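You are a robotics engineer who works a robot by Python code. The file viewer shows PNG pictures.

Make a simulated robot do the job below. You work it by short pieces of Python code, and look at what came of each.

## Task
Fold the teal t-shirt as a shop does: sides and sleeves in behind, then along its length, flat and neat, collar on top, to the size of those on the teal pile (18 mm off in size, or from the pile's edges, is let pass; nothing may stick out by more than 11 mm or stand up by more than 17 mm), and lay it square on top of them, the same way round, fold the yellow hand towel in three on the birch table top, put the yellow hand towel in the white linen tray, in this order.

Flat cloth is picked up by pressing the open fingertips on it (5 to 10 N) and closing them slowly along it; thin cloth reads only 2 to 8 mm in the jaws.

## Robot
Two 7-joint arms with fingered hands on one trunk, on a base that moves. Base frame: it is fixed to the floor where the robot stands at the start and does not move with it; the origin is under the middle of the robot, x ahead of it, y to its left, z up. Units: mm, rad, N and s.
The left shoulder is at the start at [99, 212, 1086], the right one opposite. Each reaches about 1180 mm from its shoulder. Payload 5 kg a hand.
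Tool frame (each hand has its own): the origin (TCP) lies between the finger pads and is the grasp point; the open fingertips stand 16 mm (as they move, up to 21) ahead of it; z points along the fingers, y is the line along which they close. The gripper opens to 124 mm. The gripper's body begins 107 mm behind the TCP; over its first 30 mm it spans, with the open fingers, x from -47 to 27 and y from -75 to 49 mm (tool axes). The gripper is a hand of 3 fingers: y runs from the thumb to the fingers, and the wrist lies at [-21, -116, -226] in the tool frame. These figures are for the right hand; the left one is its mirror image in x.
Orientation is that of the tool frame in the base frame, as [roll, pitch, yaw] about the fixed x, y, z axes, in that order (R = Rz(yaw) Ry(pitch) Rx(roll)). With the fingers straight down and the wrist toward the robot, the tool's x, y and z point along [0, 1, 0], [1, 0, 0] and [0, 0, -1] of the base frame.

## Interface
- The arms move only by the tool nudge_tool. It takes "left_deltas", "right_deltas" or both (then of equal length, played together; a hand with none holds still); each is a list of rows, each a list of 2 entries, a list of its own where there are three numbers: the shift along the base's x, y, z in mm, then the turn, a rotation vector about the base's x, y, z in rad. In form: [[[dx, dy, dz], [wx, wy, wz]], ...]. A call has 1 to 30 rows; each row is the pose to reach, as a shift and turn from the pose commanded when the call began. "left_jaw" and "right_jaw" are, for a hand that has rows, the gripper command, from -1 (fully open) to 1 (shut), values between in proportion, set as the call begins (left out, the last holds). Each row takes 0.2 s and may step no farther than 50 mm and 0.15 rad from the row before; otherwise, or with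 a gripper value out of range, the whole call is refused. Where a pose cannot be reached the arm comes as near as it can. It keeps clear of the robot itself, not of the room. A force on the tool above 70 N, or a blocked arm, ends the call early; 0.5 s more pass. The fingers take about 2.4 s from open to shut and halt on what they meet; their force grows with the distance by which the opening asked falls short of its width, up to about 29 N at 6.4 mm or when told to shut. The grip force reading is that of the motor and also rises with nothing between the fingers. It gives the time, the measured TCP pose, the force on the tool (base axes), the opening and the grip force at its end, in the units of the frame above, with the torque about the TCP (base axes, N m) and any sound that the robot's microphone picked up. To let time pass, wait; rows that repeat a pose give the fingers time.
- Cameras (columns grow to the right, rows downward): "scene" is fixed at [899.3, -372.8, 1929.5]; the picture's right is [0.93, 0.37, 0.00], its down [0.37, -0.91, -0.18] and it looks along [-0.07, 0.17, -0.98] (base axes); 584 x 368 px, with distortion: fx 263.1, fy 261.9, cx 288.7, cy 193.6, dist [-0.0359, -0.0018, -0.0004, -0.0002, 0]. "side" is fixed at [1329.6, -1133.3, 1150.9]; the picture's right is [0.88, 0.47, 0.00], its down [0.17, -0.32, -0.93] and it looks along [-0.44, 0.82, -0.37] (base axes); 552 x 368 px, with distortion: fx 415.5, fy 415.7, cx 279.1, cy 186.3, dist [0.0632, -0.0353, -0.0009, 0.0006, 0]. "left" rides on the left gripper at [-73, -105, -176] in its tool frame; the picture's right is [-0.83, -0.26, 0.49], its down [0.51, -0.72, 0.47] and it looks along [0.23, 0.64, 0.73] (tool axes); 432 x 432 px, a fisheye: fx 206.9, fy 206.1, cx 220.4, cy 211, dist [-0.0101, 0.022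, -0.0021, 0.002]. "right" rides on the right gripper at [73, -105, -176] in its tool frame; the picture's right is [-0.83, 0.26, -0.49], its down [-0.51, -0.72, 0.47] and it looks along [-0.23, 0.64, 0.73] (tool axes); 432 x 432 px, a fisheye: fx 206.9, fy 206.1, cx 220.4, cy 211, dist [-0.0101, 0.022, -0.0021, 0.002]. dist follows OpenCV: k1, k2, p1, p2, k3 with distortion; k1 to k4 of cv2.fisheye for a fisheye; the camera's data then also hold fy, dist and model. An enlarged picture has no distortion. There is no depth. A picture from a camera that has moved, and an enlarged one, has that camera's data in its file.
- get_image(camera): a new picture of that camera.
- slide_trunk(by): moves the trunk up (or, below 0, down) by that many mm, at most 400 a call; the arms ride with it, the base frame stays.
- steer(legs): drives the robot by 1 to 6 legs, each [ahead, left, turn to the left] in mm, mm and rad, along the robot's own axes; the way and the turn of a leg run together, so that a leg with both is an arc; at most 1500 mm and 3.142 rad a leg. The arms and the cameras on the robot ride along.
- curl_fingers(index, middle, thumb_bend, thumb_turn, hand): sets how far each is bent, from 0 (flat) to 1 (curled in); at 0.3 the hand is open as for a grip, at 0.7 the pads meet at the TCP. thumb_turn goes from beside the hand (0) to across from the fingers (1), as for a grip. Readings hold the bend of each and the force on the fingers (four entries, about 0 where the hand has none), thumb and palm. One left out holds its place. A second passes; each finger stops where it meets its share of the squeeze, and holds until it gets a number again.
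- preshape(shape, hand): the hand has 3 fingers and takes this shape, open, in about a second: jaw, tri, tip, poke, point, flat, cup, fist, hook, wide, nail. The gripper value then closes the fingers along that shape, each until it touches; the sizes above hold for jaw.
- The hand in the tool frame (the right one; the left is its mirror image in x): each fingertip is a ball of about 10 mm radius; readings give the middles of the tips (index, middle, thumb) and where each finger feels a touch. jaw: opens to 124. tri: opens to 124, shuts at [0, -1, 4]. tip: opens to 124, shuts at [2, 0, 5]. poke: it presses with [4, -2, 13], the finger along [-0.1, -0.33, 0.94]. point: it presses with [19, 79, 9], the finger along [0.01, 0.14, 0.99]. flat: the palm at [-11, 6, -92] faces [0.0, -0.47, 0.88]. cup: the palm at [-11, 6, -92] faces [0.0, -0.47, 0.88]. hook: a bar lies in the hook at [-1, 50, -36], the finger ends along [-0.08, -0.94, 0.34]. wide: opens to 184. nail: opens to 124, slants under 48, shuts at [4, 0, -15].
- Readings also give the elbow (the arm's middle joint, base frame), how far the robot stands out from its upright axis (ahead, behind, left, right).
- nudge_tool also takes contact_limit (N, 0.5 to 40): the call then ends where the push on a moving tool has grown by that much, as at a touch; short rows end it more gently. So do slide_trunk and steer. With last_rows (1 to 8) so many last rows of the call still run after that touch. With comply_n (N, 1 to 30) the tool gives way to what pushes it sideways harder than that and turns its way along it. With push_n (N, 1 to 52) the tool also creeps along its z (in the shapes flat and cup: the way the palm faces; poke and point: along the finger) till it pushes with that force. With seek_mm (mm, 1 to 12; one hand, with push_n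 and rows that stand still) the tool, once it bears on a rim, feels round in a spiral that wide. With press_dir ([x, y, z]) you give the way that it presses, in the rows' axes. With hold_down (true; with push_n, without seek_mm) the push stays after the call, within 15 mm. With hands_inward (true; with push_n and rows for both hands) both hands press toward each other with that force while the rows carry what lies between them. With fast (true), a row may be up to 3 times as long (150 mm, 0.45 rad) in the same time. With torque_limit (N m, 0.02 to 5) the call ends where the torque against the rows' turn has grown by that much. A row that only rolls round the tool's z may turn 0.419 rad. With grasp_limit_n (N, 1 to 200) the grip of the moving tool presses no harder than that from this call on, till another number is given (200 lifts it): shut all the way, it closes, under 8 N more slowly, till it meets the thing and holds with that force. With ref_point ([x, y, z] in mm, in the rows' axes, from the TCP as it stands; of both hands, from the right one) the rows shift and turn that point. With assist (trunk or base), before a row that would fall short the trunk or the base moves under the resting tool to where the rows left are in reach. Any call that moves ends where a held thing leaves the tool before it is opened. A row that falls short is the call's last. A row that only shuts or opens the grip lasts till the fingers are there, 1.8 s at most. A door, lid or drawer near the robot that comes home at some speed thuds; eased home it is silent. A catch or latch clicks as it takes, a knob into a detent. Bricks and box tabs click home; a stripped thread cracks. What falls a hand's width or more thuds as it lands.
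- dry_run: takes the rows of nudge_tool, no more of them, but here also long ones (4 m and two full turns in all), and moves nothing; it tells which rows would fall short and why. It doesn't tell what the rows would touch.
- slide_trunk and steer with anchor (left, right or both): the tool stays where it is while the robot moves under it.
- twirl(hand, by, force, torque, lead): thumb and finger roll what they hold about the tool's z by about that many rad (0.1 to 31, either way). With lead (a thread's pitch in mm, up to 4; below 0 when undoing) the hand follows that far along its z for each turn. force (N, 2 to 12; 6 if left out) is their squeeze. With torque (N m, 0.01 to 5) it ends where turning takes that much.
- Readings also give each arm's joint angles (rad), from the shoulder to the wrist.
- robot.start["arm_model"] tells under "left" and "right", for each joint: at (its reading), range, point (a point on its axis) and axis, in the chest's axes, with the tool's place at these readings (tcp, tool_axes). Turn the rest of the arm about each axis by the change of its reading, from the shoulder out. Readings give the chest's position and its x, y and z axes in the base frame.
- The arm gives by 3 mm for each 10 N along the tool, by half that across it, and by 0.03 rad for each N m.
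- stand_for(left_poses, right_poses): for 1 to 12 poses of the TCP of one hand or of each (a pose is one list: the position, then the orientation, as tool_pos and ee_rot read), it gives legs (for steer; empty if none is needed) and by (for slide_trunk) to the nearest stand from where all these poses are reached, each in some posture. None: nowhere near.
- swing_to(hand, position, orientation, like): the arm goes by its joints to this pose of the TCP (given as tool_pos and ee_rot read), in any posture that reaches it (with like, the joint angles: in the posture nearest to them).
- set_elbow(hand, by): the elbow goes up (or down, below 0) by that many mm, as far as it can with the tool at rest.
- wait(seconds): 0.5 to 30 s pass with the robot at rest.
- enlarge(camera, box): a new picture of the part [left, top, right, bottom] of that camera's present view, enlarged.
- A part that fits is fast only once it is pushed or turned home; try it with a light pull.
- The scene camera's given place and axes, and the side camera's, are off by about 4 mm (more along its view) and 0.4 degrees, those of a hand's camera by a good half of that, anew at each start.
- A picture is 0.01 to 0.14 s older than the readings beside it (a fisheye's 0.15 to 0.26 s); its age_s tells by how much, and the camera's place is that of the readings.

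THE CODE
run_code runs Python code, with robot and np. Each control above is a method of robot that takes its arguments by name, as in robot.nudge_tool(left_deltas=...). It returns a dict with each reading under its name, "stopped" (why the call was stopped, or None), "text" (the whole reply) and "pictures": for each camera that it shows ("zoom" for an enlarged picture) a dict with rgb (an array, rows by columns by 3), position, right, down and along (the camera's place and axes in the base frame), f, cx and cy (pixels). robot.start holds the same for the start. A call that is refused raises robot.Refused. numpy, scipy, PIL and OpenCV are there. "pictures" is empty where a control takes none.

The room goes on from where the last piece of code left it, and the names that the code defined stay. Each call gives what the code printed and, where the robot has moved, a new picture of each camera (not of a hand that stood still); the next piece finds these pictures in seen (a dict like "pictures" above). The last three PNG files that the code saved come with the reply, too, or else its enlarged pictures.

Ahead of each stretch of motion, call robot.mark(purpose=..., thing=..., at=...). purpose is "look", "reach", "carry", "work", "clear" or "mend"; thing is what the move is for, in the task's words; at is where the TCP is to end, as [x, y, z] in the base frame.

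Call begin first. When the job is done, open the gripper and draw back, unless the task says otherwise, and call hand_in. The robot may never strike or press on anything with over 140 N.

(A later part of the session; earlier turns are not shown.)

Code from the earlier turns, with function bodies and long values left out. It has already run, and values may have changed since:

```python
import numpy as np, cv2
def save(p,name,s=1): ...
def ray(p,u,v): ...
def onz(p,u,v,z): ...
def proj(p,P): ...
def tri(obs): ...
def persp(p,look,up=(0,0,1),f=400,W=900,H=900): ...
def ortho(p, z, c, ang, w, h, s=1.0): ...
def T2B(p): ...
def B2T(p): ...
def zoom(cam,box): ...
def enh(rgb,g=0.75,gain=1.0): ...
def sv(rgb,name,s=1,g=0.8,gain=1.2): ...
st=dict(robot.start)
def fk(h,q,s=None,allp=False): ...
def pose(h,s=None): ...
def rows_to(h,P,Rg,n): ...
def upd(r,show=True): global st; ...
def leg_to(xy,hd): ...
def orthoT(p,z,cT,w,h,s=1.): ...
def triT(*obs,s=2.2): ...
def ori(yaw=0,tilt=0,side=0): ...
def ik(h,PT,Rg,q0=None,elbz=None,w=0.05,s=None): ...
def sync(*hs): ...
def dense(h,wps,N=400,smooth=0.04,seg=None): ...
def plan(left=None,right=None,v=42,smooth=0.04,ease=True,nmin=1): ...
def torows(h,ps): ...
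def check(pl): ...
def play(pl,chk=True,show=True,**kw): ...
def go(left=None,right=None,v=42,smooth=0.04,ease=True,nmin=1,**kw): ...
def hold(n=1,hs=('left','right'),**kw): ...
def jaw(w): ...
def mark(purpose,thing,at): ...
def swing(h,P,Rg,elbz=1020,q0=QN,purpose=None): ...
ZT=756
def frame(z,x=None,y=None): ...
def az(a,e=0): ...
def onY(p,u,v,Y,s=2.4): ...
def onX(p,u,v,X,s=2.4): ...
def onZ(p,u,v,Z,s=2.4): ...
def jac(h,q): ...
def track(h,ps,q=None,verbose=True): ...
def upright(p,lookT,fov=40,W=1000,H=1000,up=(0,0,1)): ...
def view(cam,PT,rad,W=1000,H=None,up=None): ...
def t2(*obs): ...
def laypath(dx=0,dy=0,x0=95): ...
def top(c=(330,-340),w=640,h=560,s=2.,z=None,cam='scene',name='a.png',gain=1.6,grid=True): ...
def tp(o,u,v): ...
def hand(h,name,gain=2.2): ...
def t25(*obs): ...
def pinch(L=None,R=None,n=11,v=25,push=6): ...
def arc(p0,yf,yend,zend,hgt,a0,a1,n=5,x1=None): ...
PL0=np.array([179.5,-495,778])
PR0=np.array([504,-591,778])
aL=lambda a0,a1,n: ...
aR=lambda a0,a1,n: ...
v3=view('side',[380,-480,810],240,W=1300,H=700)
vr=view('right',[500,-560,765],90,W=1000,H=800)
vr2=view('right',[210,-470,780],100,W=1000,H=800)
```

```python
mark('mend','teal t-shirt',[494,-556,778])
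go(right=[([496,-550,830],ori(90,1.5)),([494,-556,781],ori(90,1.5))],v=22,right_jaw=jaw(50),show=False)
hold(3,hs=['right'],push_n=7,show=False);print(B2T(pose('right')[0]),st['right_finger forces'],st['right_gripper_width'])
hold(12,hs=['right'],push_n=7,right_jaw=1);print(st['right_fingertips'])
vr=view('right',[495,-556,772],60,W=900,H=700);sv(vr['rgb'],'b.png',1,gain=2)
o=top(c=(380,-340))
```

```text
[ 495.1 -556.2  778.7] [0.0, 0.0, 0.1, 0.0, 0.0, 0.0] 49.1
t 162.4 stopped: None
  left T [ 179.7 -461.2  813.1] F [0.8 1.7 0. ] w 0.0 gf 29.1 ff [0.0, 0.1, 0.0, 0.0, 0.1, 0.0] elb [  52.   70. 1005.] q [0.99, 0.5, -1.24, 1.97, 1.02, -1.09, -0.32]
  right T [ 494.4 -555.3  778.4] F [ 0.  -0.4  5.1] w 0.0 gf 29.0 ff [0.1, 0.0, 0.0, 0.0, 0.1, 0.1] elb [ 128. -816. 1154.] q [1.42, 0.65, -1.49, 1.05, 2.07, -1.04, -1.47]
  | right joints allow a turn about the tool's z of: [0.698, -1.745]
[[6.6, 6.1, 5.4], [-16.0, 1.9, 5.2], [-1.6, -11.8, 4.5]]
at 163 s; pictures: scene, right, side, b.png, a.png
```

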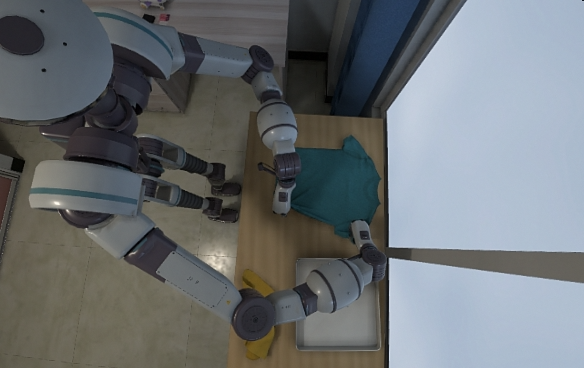

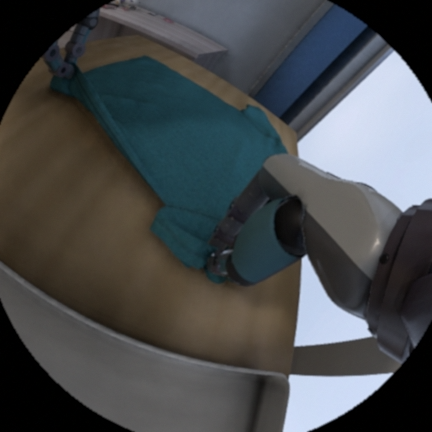

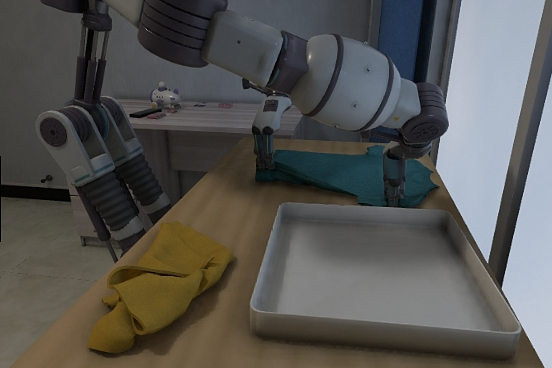

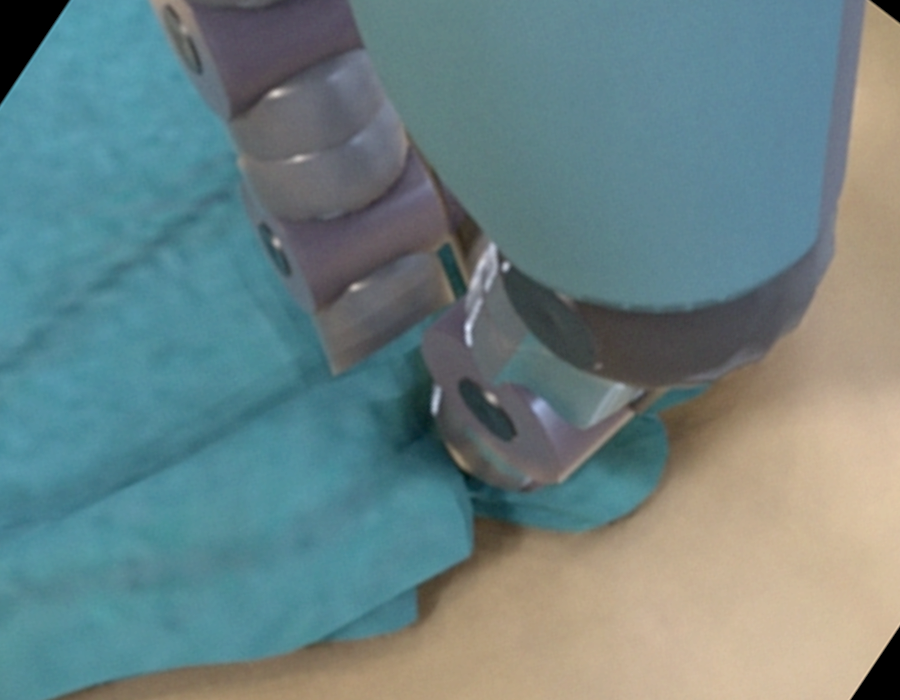

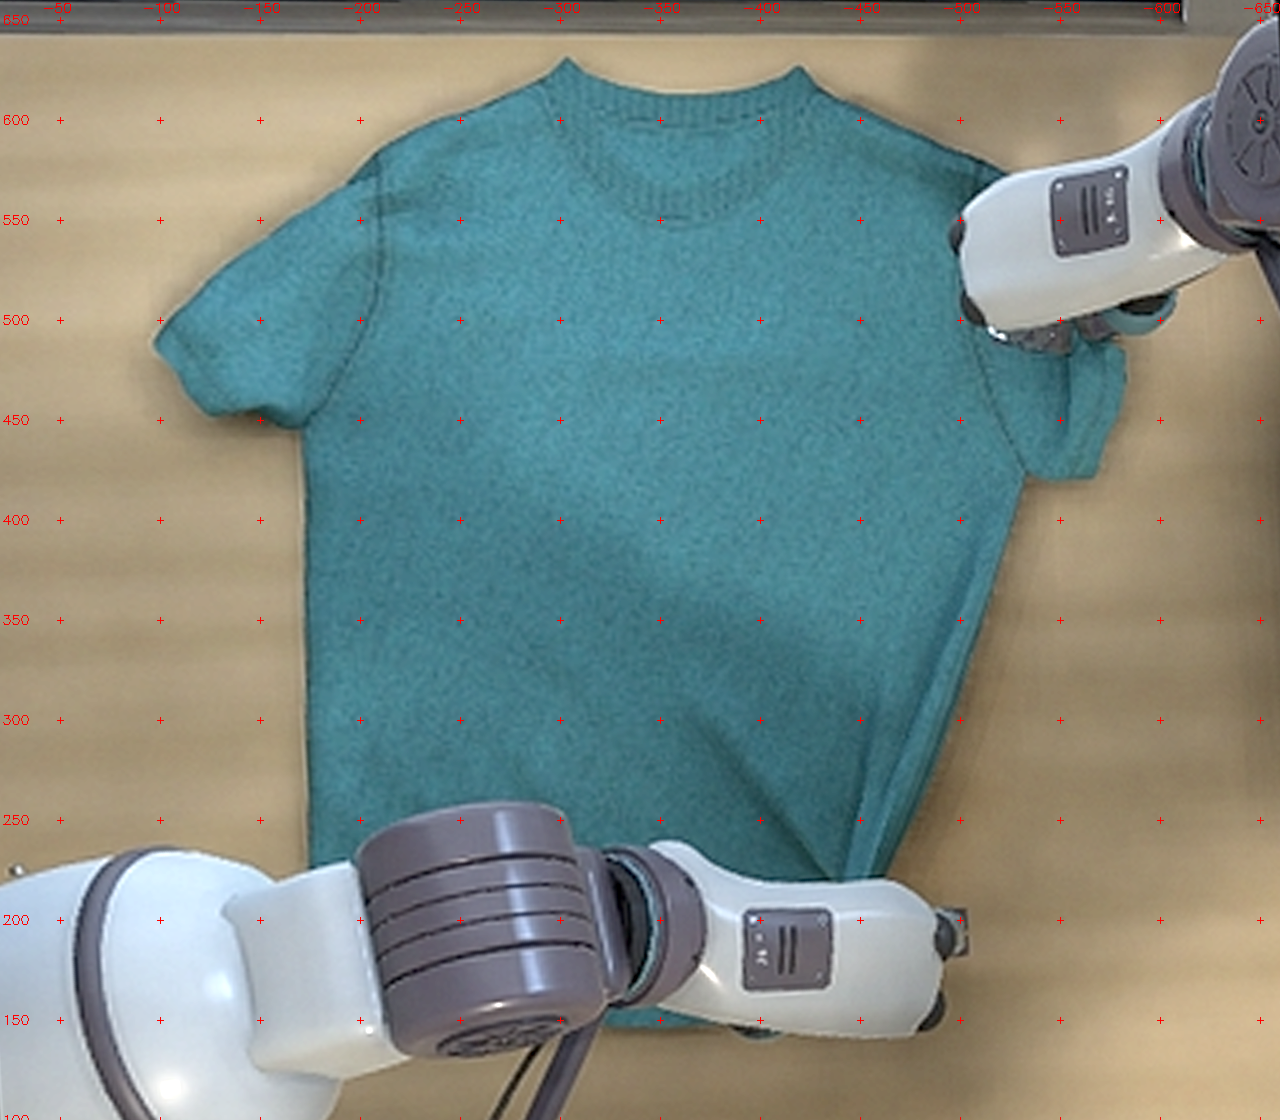

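```python
PR0=np.array([494,-555,779])
aR=lambda a0,a1,n:[(p,ori(90,2)) for p in arc(PR0,0,-366,795,80,a0,a1,n)]
aL=lambda a0,a1,n:[(p,ori(-90,0)) for p in arc(PL0,0,-404,794,34,a0,a1,n)]
mark('work','teal t-shirt',aR(0,95,4)[-1][0])
go(left=aL(75,95,4),right=aR(0,95,4),v=24,smooth=0.05)
v3=view('side',[380,-480,810],260,W=1300,H=700);sv(v3['rgb'],'c.png',1,gain=1.6)
```

```text
t 165.4 stopped: None
  left T [ 178.9 -446.8  816.8] F [0.2 0.7 0.2] w 0.0 gf 29.0 ff [0.0, 0.0, 0.1, 0.0, 0.0, 0.1] elb [  49.   84. 1008.] q [0.99, 0.53, -1.23, 2.0, 1.03, -1.09, -0.33]
  right T [ 494.7 -453.4  865.2] F [-0.1  0.1 -1.3] w 0.0 gf 29.0 ff [0.0, 0.0, 0.0, 0.1, 0.0, 0.0] elb [ 151. -800. 1195.] q [1.53, 0.61, -1.52, 1.24, 2.0, -1.0, -1.2]
  | left joints allow a turn about the tool's z of: [3.316, -2.793] | right joints allow a turn about the tool's z of: [0.698, -1.92]
at 166 s; pictures: scene, right, left, side, c.png
```

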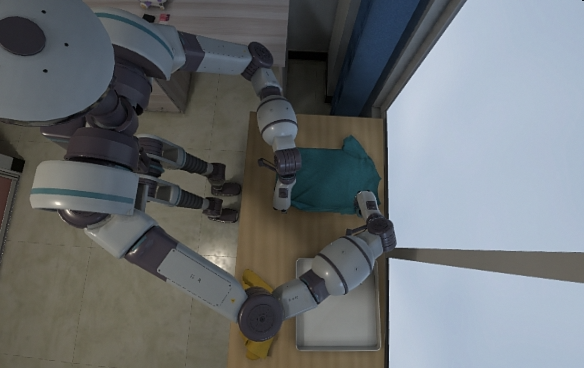

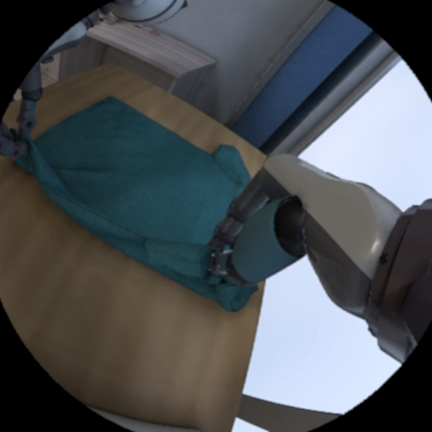

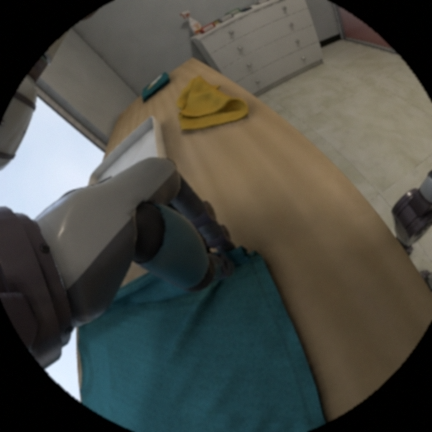

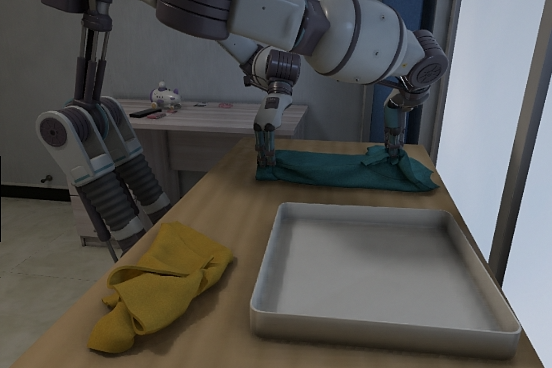

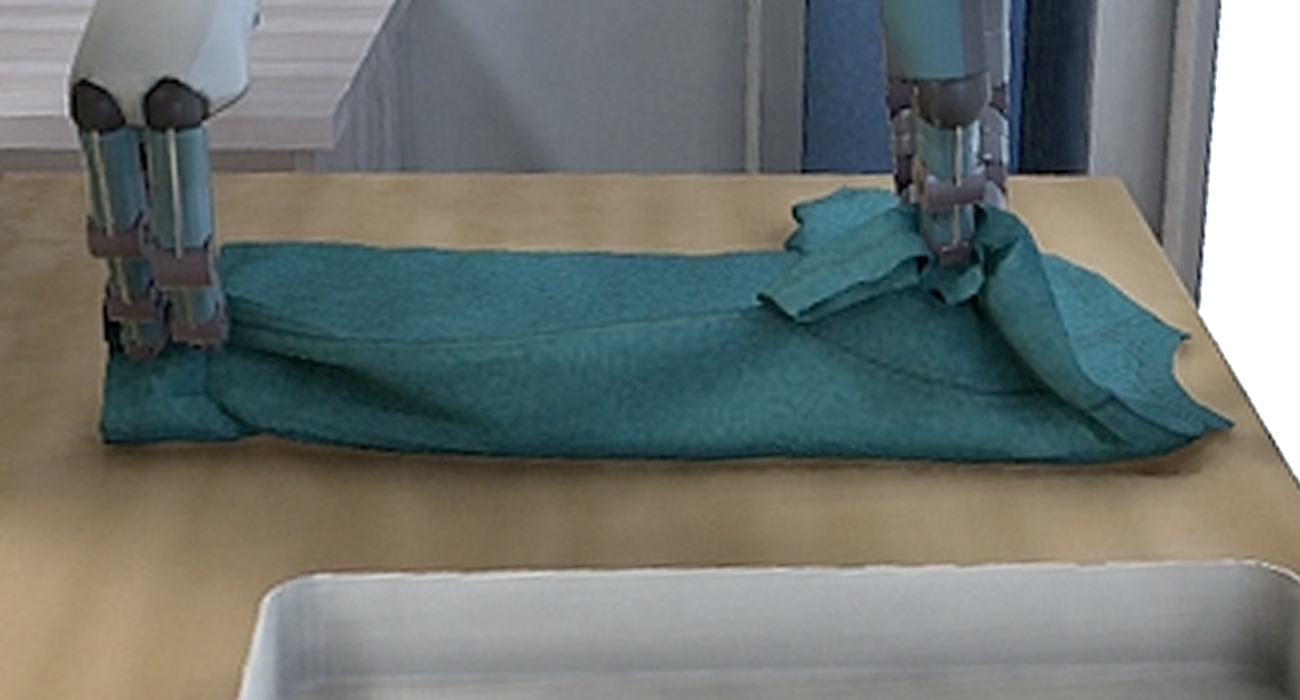

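```python
mark('work','teal t-shirt',[494,-366,797])
go(left=aL(95,172,4),right=aR(95,172,4),v=22,smooth=0.05)
v3=view('side',[380,-430,780],280,W=1300,H=600);sv(v3['rgb'],'c.png',1,gain=1.6)
o=top(c=(380,-340))
vr=view('right',[420,-420,765],200,W=1000,H=800);sv(vr['rgb'],'b.png',1,gain=2)
```

```text
t 167.9 stopped: None
  left T [ 180.2 -405.6  794.9] F [-0.2  0.6  0.3] w 0.0 gf 28.5 ff [0.0, 0.0, 0.0, 0.0, 0.0, 0.0] elb [  27.  119. 1015.] q [0.96, 0.62, -1.22, 2.0, 1.07, -1.04, -0.4]
  right T [ 494.2 -368.7  802.4] F [-0.2  0.7  0.3] w 0.0 gf 29.1 ff [0.0, 0.0, 0.1, 0.0, 0.0, 0.0] elb [ 172. -737. 1159.] q [1.47, 0.46, -1.55, 1.13, 1.96, -0.92, -1.18]
  | left joints allow a turn about the tool's z of: [3.316, -2.967] | right joints allow a turn about the tool's z of: [0.524, -1.92]
at 170 s; pictures: scene, right, left, side, c.png, a.png, b.png
```

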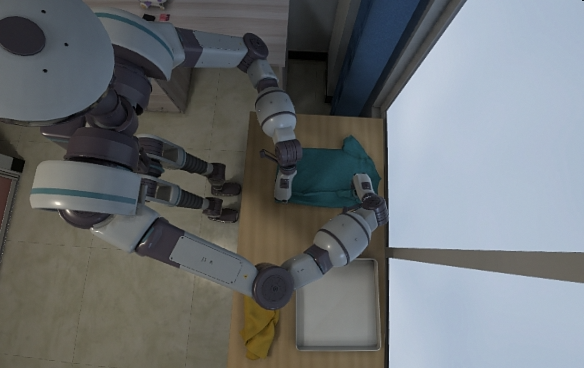

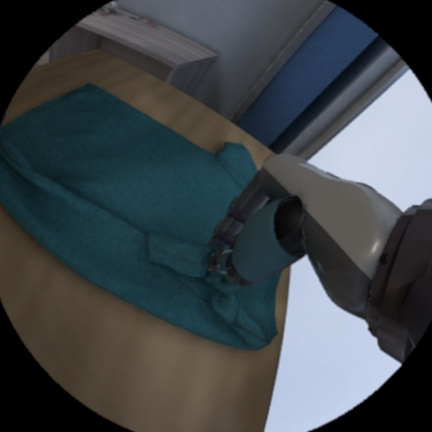

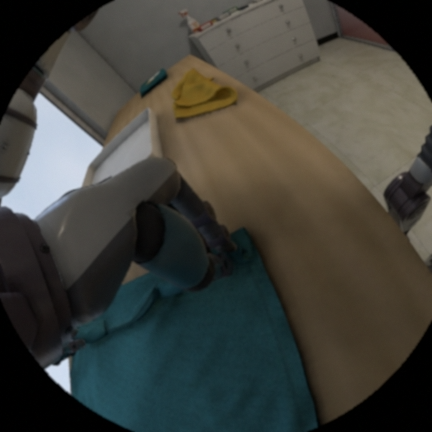

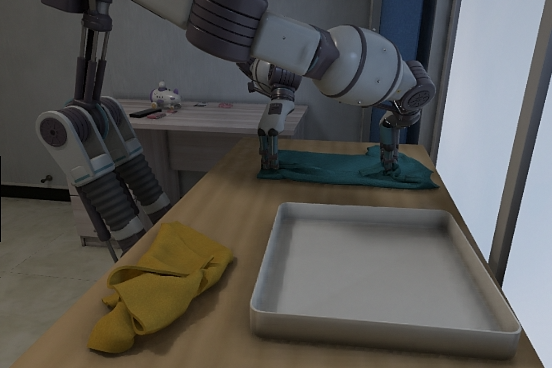

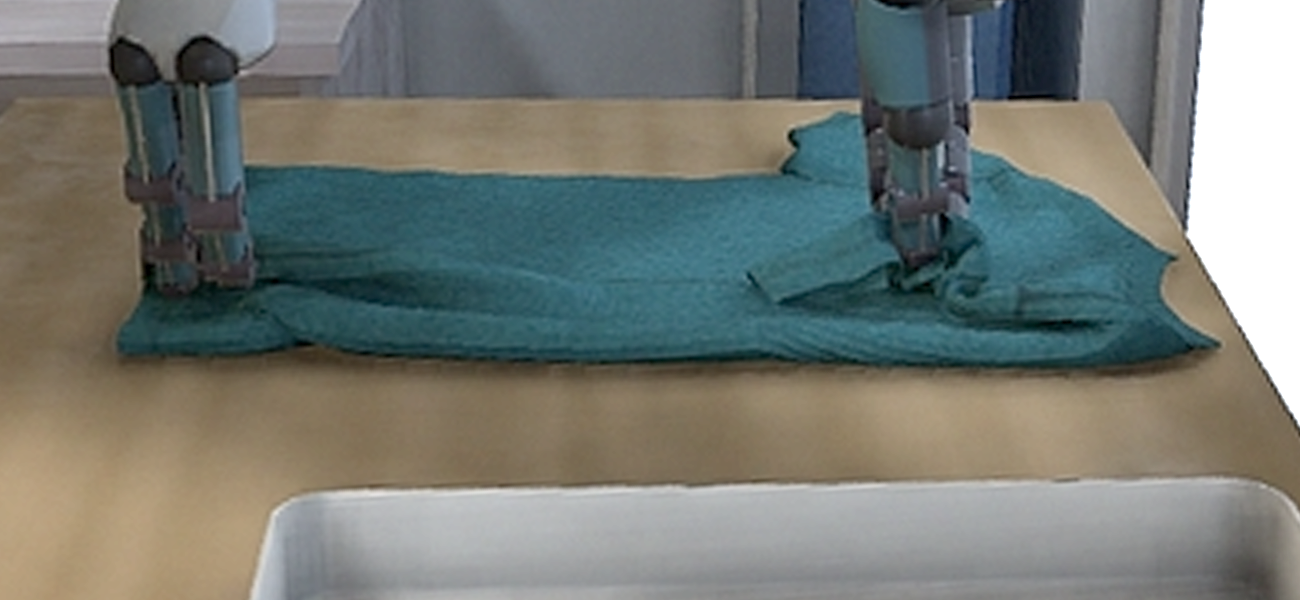

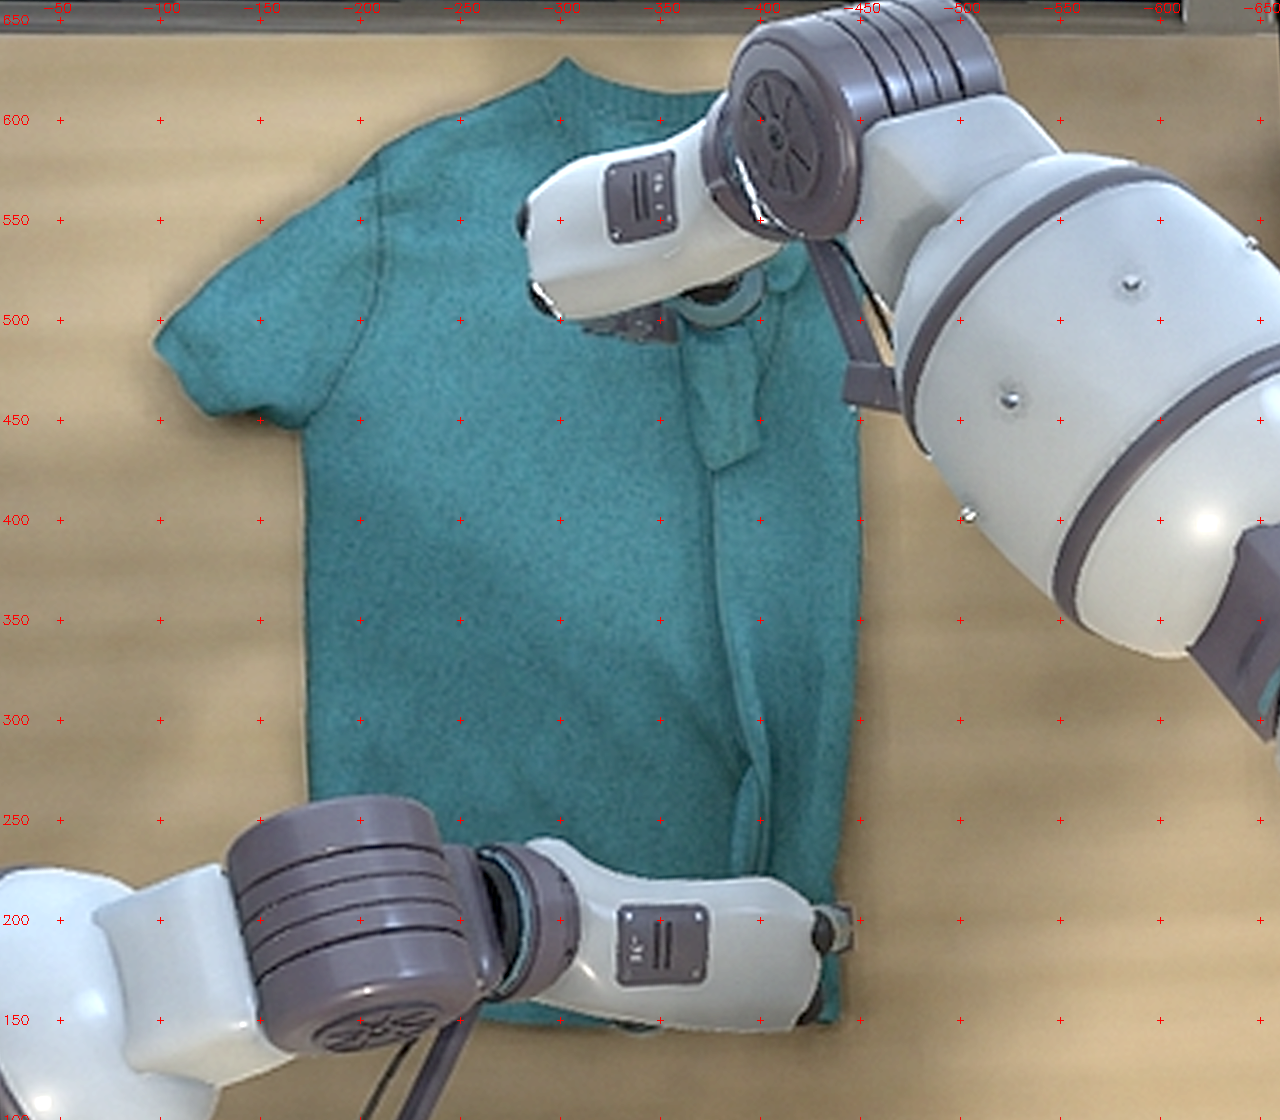

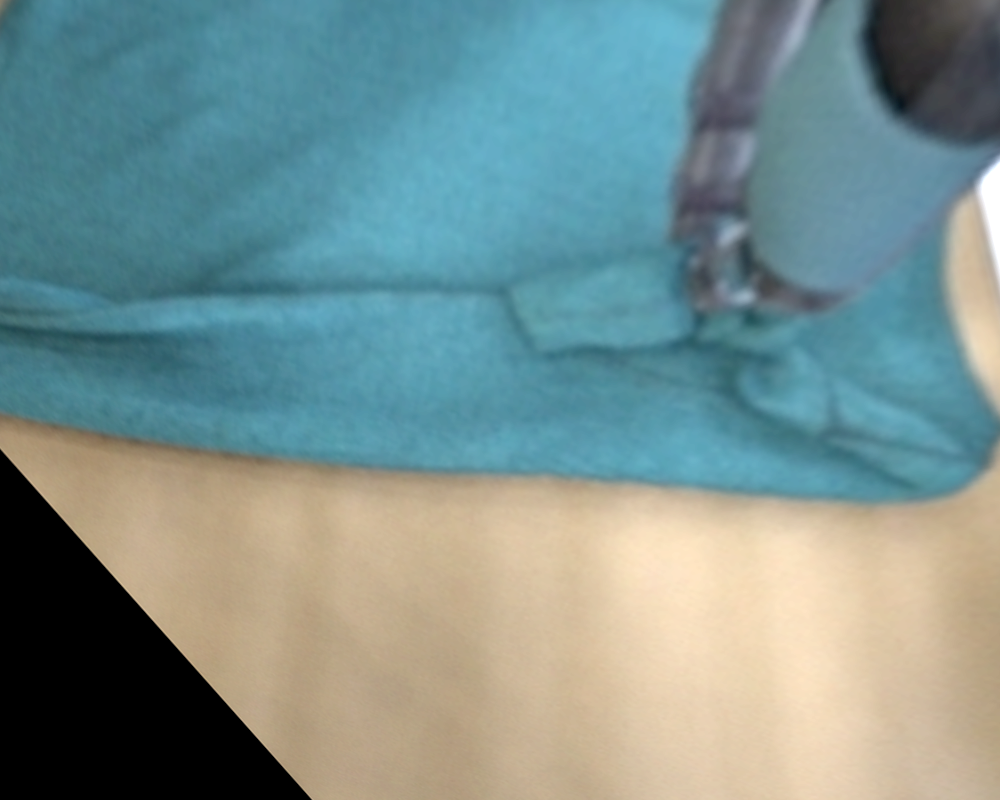

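```python
o=top(c=(480,-400),w=300,h=360,s=3,cam='right',z=ZT+7,gain=2)
vr=view('right',[540,-410,770],100,W=1000,H=800);sv(vr['rgb'],'b.png',1,gain=2)
v3=view('side',[520,-410,780],120,W=1200,H=600);sv(v3['rgb'],'c.png',1,gain=1.8)
```

```text
at 176 s; pictures: a.png, b.png, c.png
```

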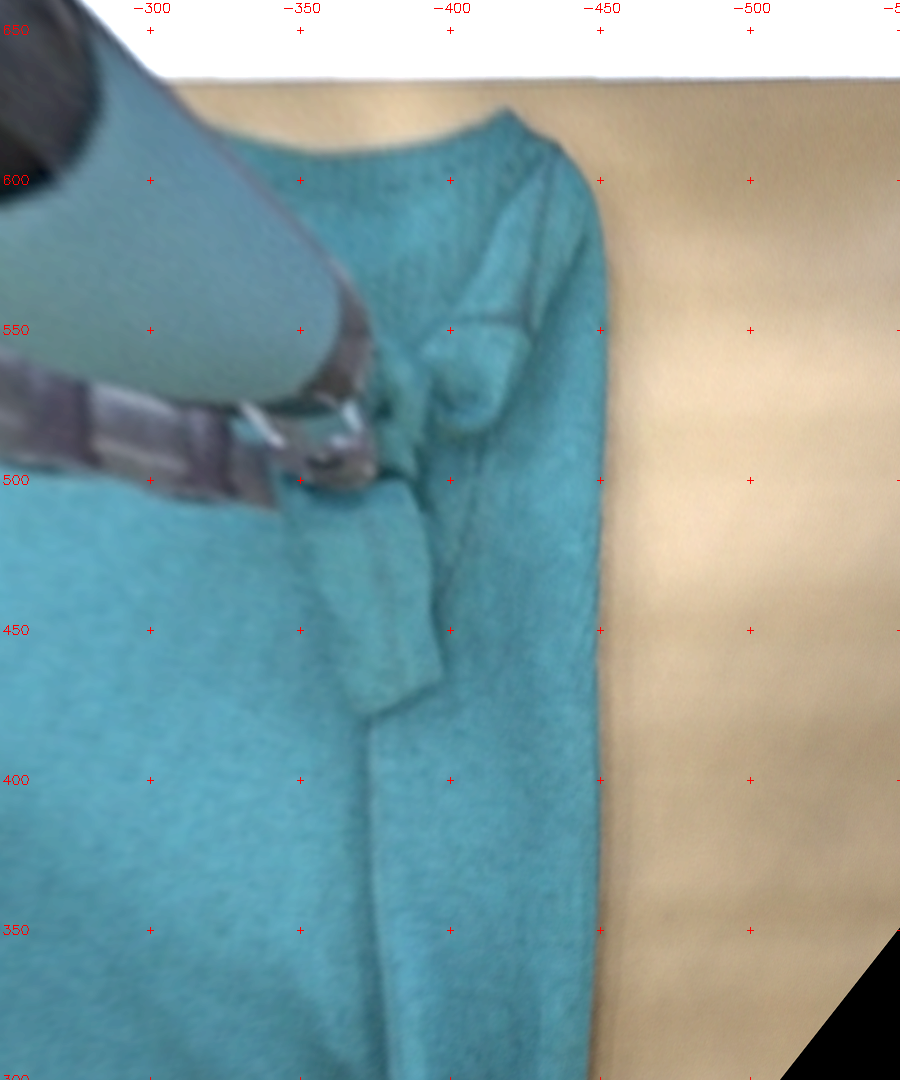

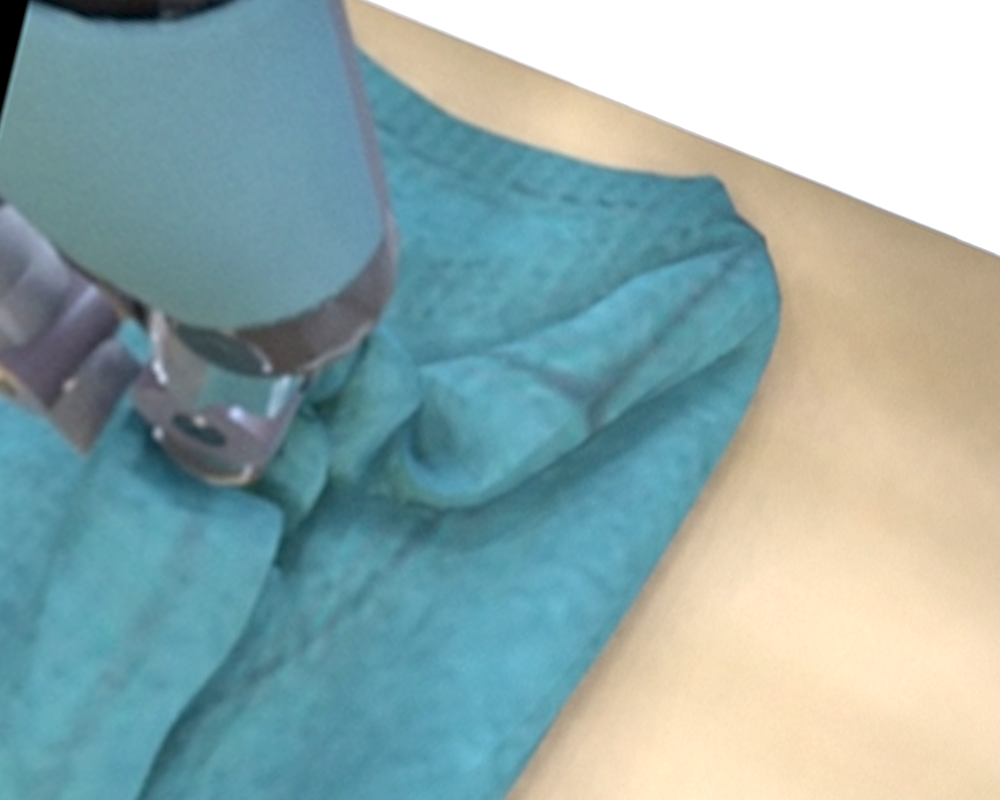

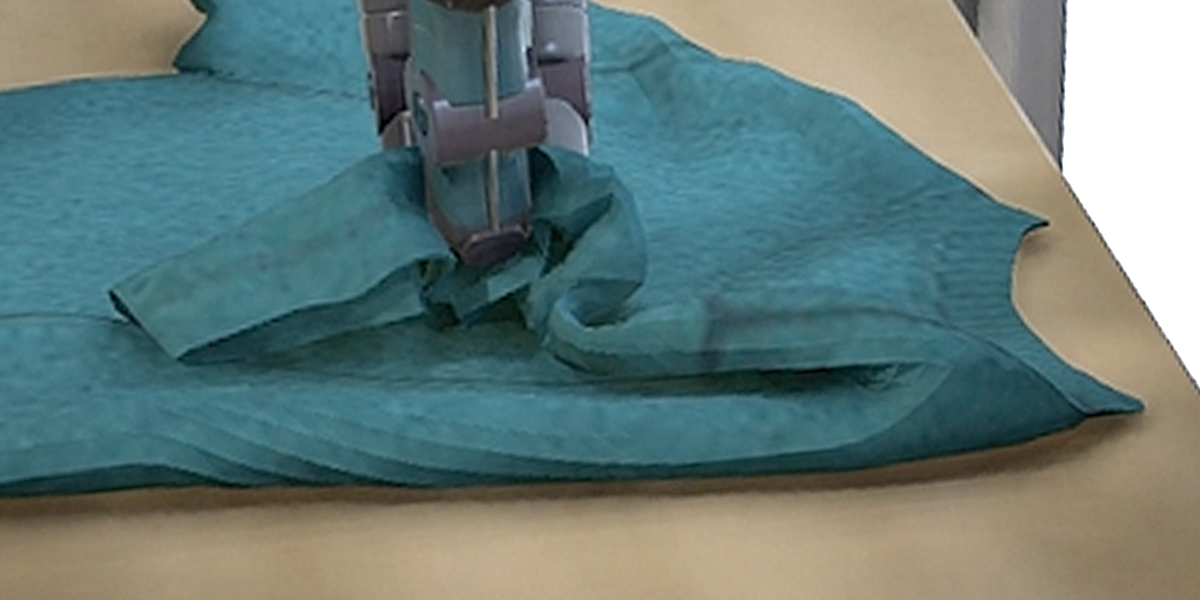

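```python
mark('clear','teal t-shirt',[470,-420,900])
go(left=[([180,-402,790],None)],right=[([497,-364,797],None)],v=6,show=False)
hold(4,left_jaw=jaw(34),right_jaw=jaw(34),show=False)
go(left=[([180,-392,830],None),([260,-130,900],ori(-90))],right=[([497,-356,840],None),([400,-560,900],ori(90))],v=40,smooth=0.05)
v3=view('side',[380,-400,770],280,W=1300,H=600);sv(v3['rgb'],'c.png',1,gain=1.6)
o=top(c=(380,-340))
vr=view('right',[500,-390,770],130,W=1000,H=800);sv(vr['rgb'],'b.png',1,gain=2)
```

```text
t 180.6 stopped: None
  left T [ 259.3 -131.2  899.6] F [-0.1  0.2  0.3] w 34.8 gf 0.2 ff [0.1, 0.0, 0.1, 0.1, 0.0, 0.0] elb [ -50.  275. 1155.] q [1.02, 1.08, -0.99, 1.97, 1.66, -1.1, -0.91]
  right T [ 398.8 -560.4  897.9] F [ 0.6 -0.8  0.4] w 35.5 gf 0.1 ff [0.0, 0.0, 0.0, 0.1, 0.0, 0.0] elb [  62. -917. 1230.] q [1.54, 0.92, -1.54, 1.58, 1.96, -0.99, -1.14]
  | left joints allow a turn about the tool's z of: [2.793, -3.142] | right joints allow a turn about the tool's z of: [3.491, -2.269]
at 181 s; pictures: scene, right, left, side, c.png, a.png, b.png
```

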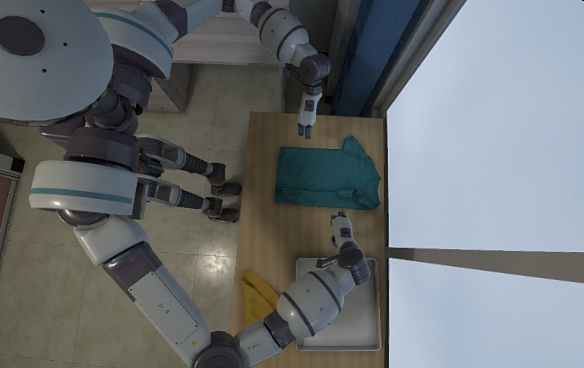

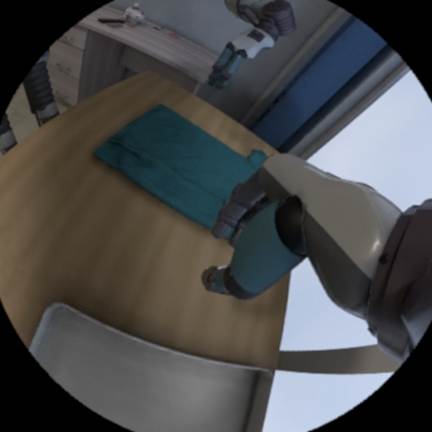

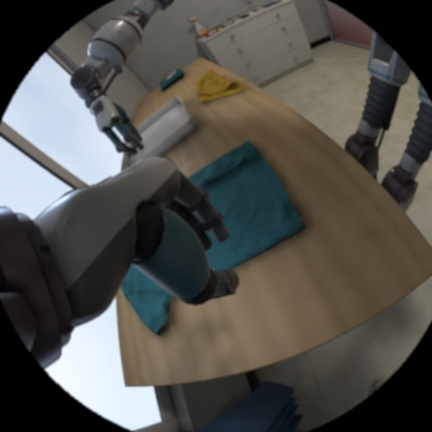

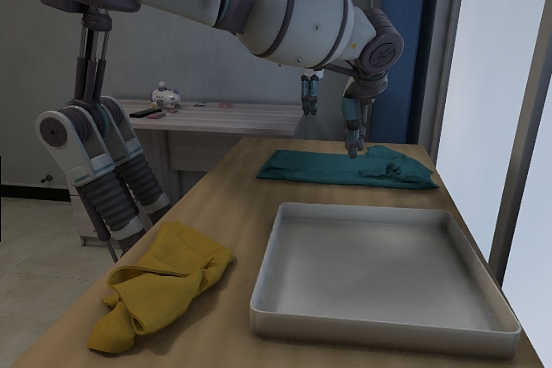

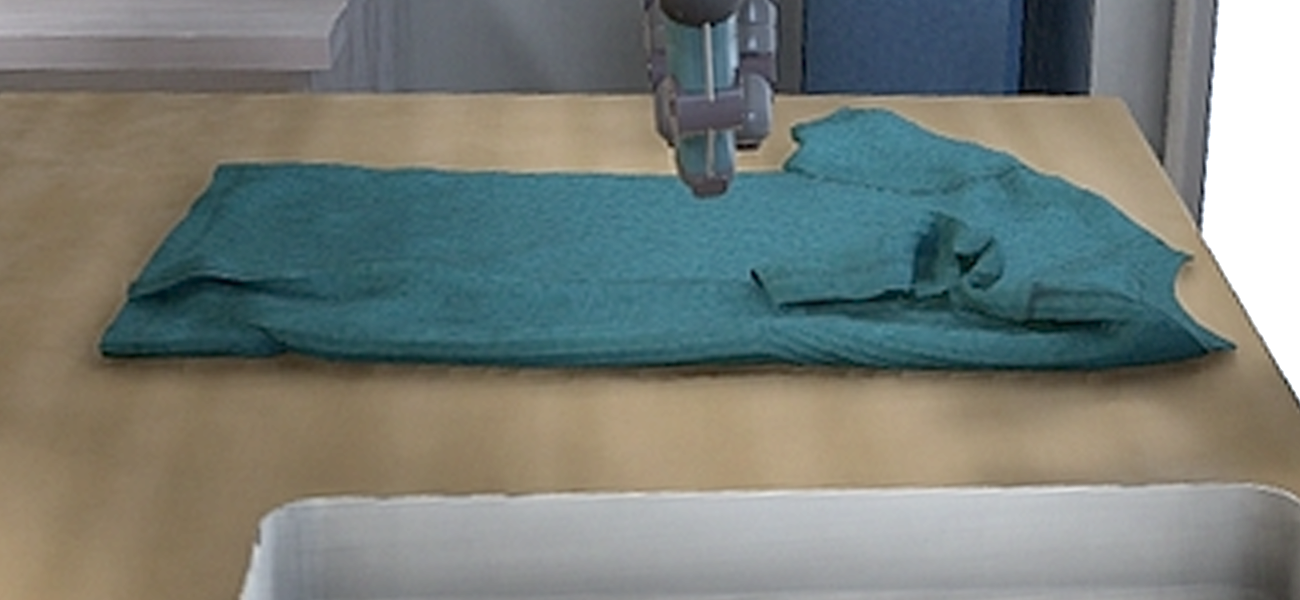

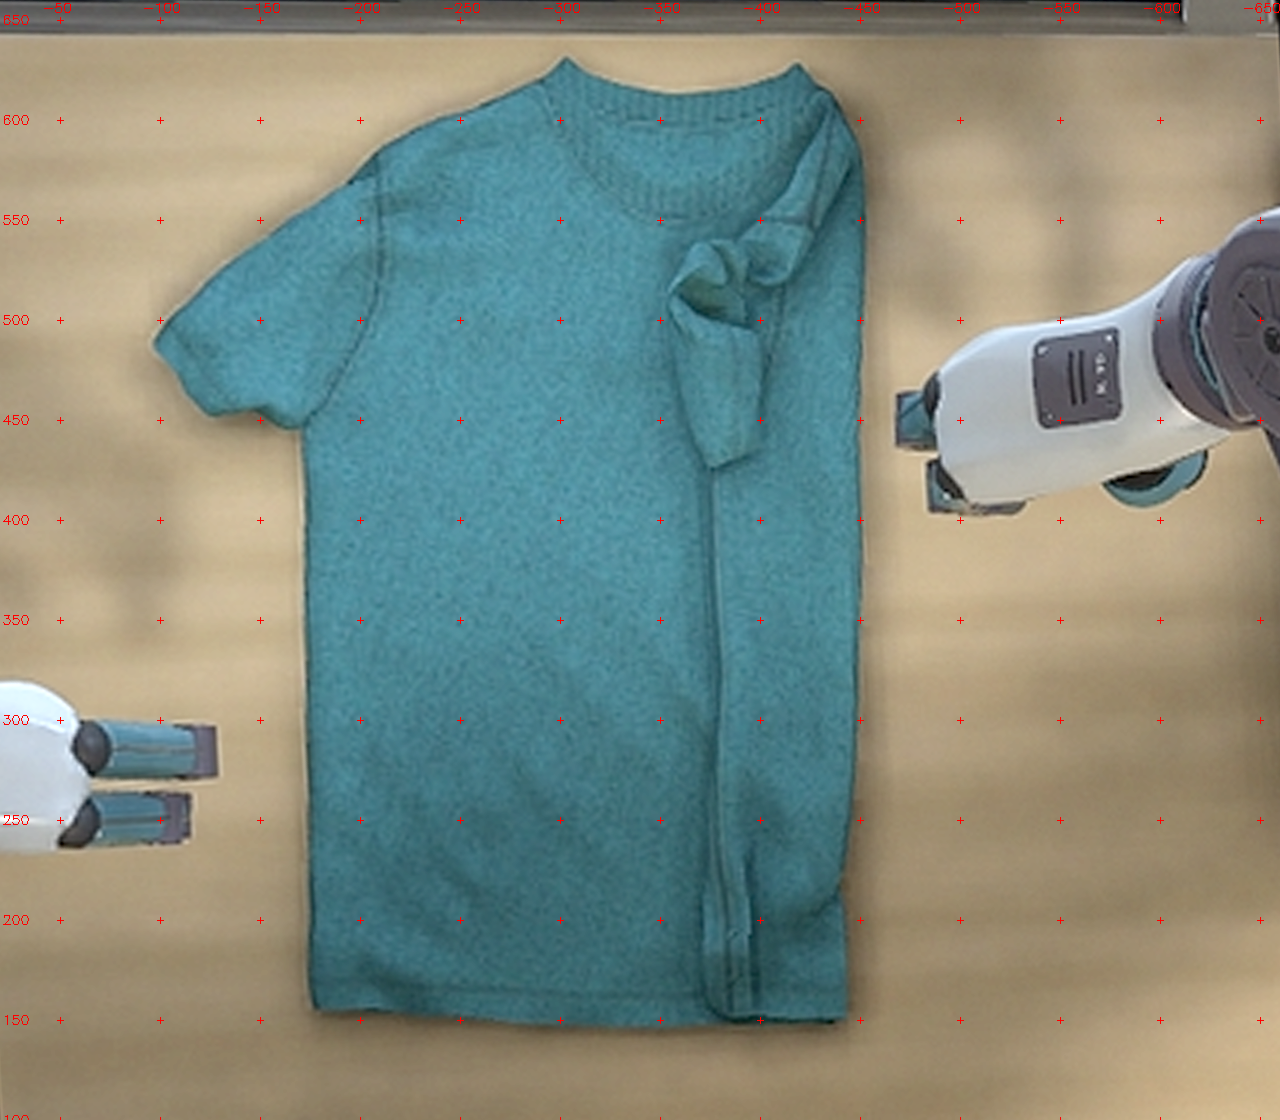

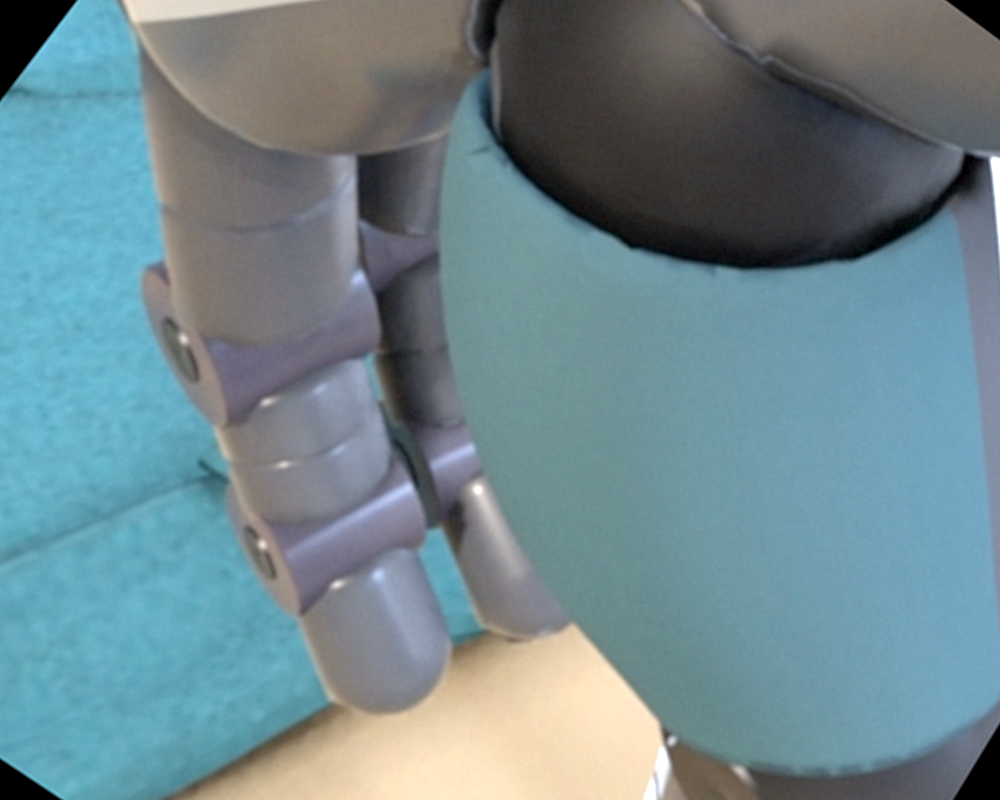

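```python
vs=view('scene',[505,-385,775],85,W=1000,H=1000);sv(vs['rgb'],'a.png',1,gain=1.8)
v3=view('side',[505,-385,775],85,W=1200,H=700);sv(v3['rgb'],'c.png',1,gain=2)
vs2=view('scene',[200,-400,765],85,W=900,H=900);sv(vs2['rgb'],'b.png',1,gain=1.8)
```

```text
at 181 s; pictures: a.png, c.png, b.png
```

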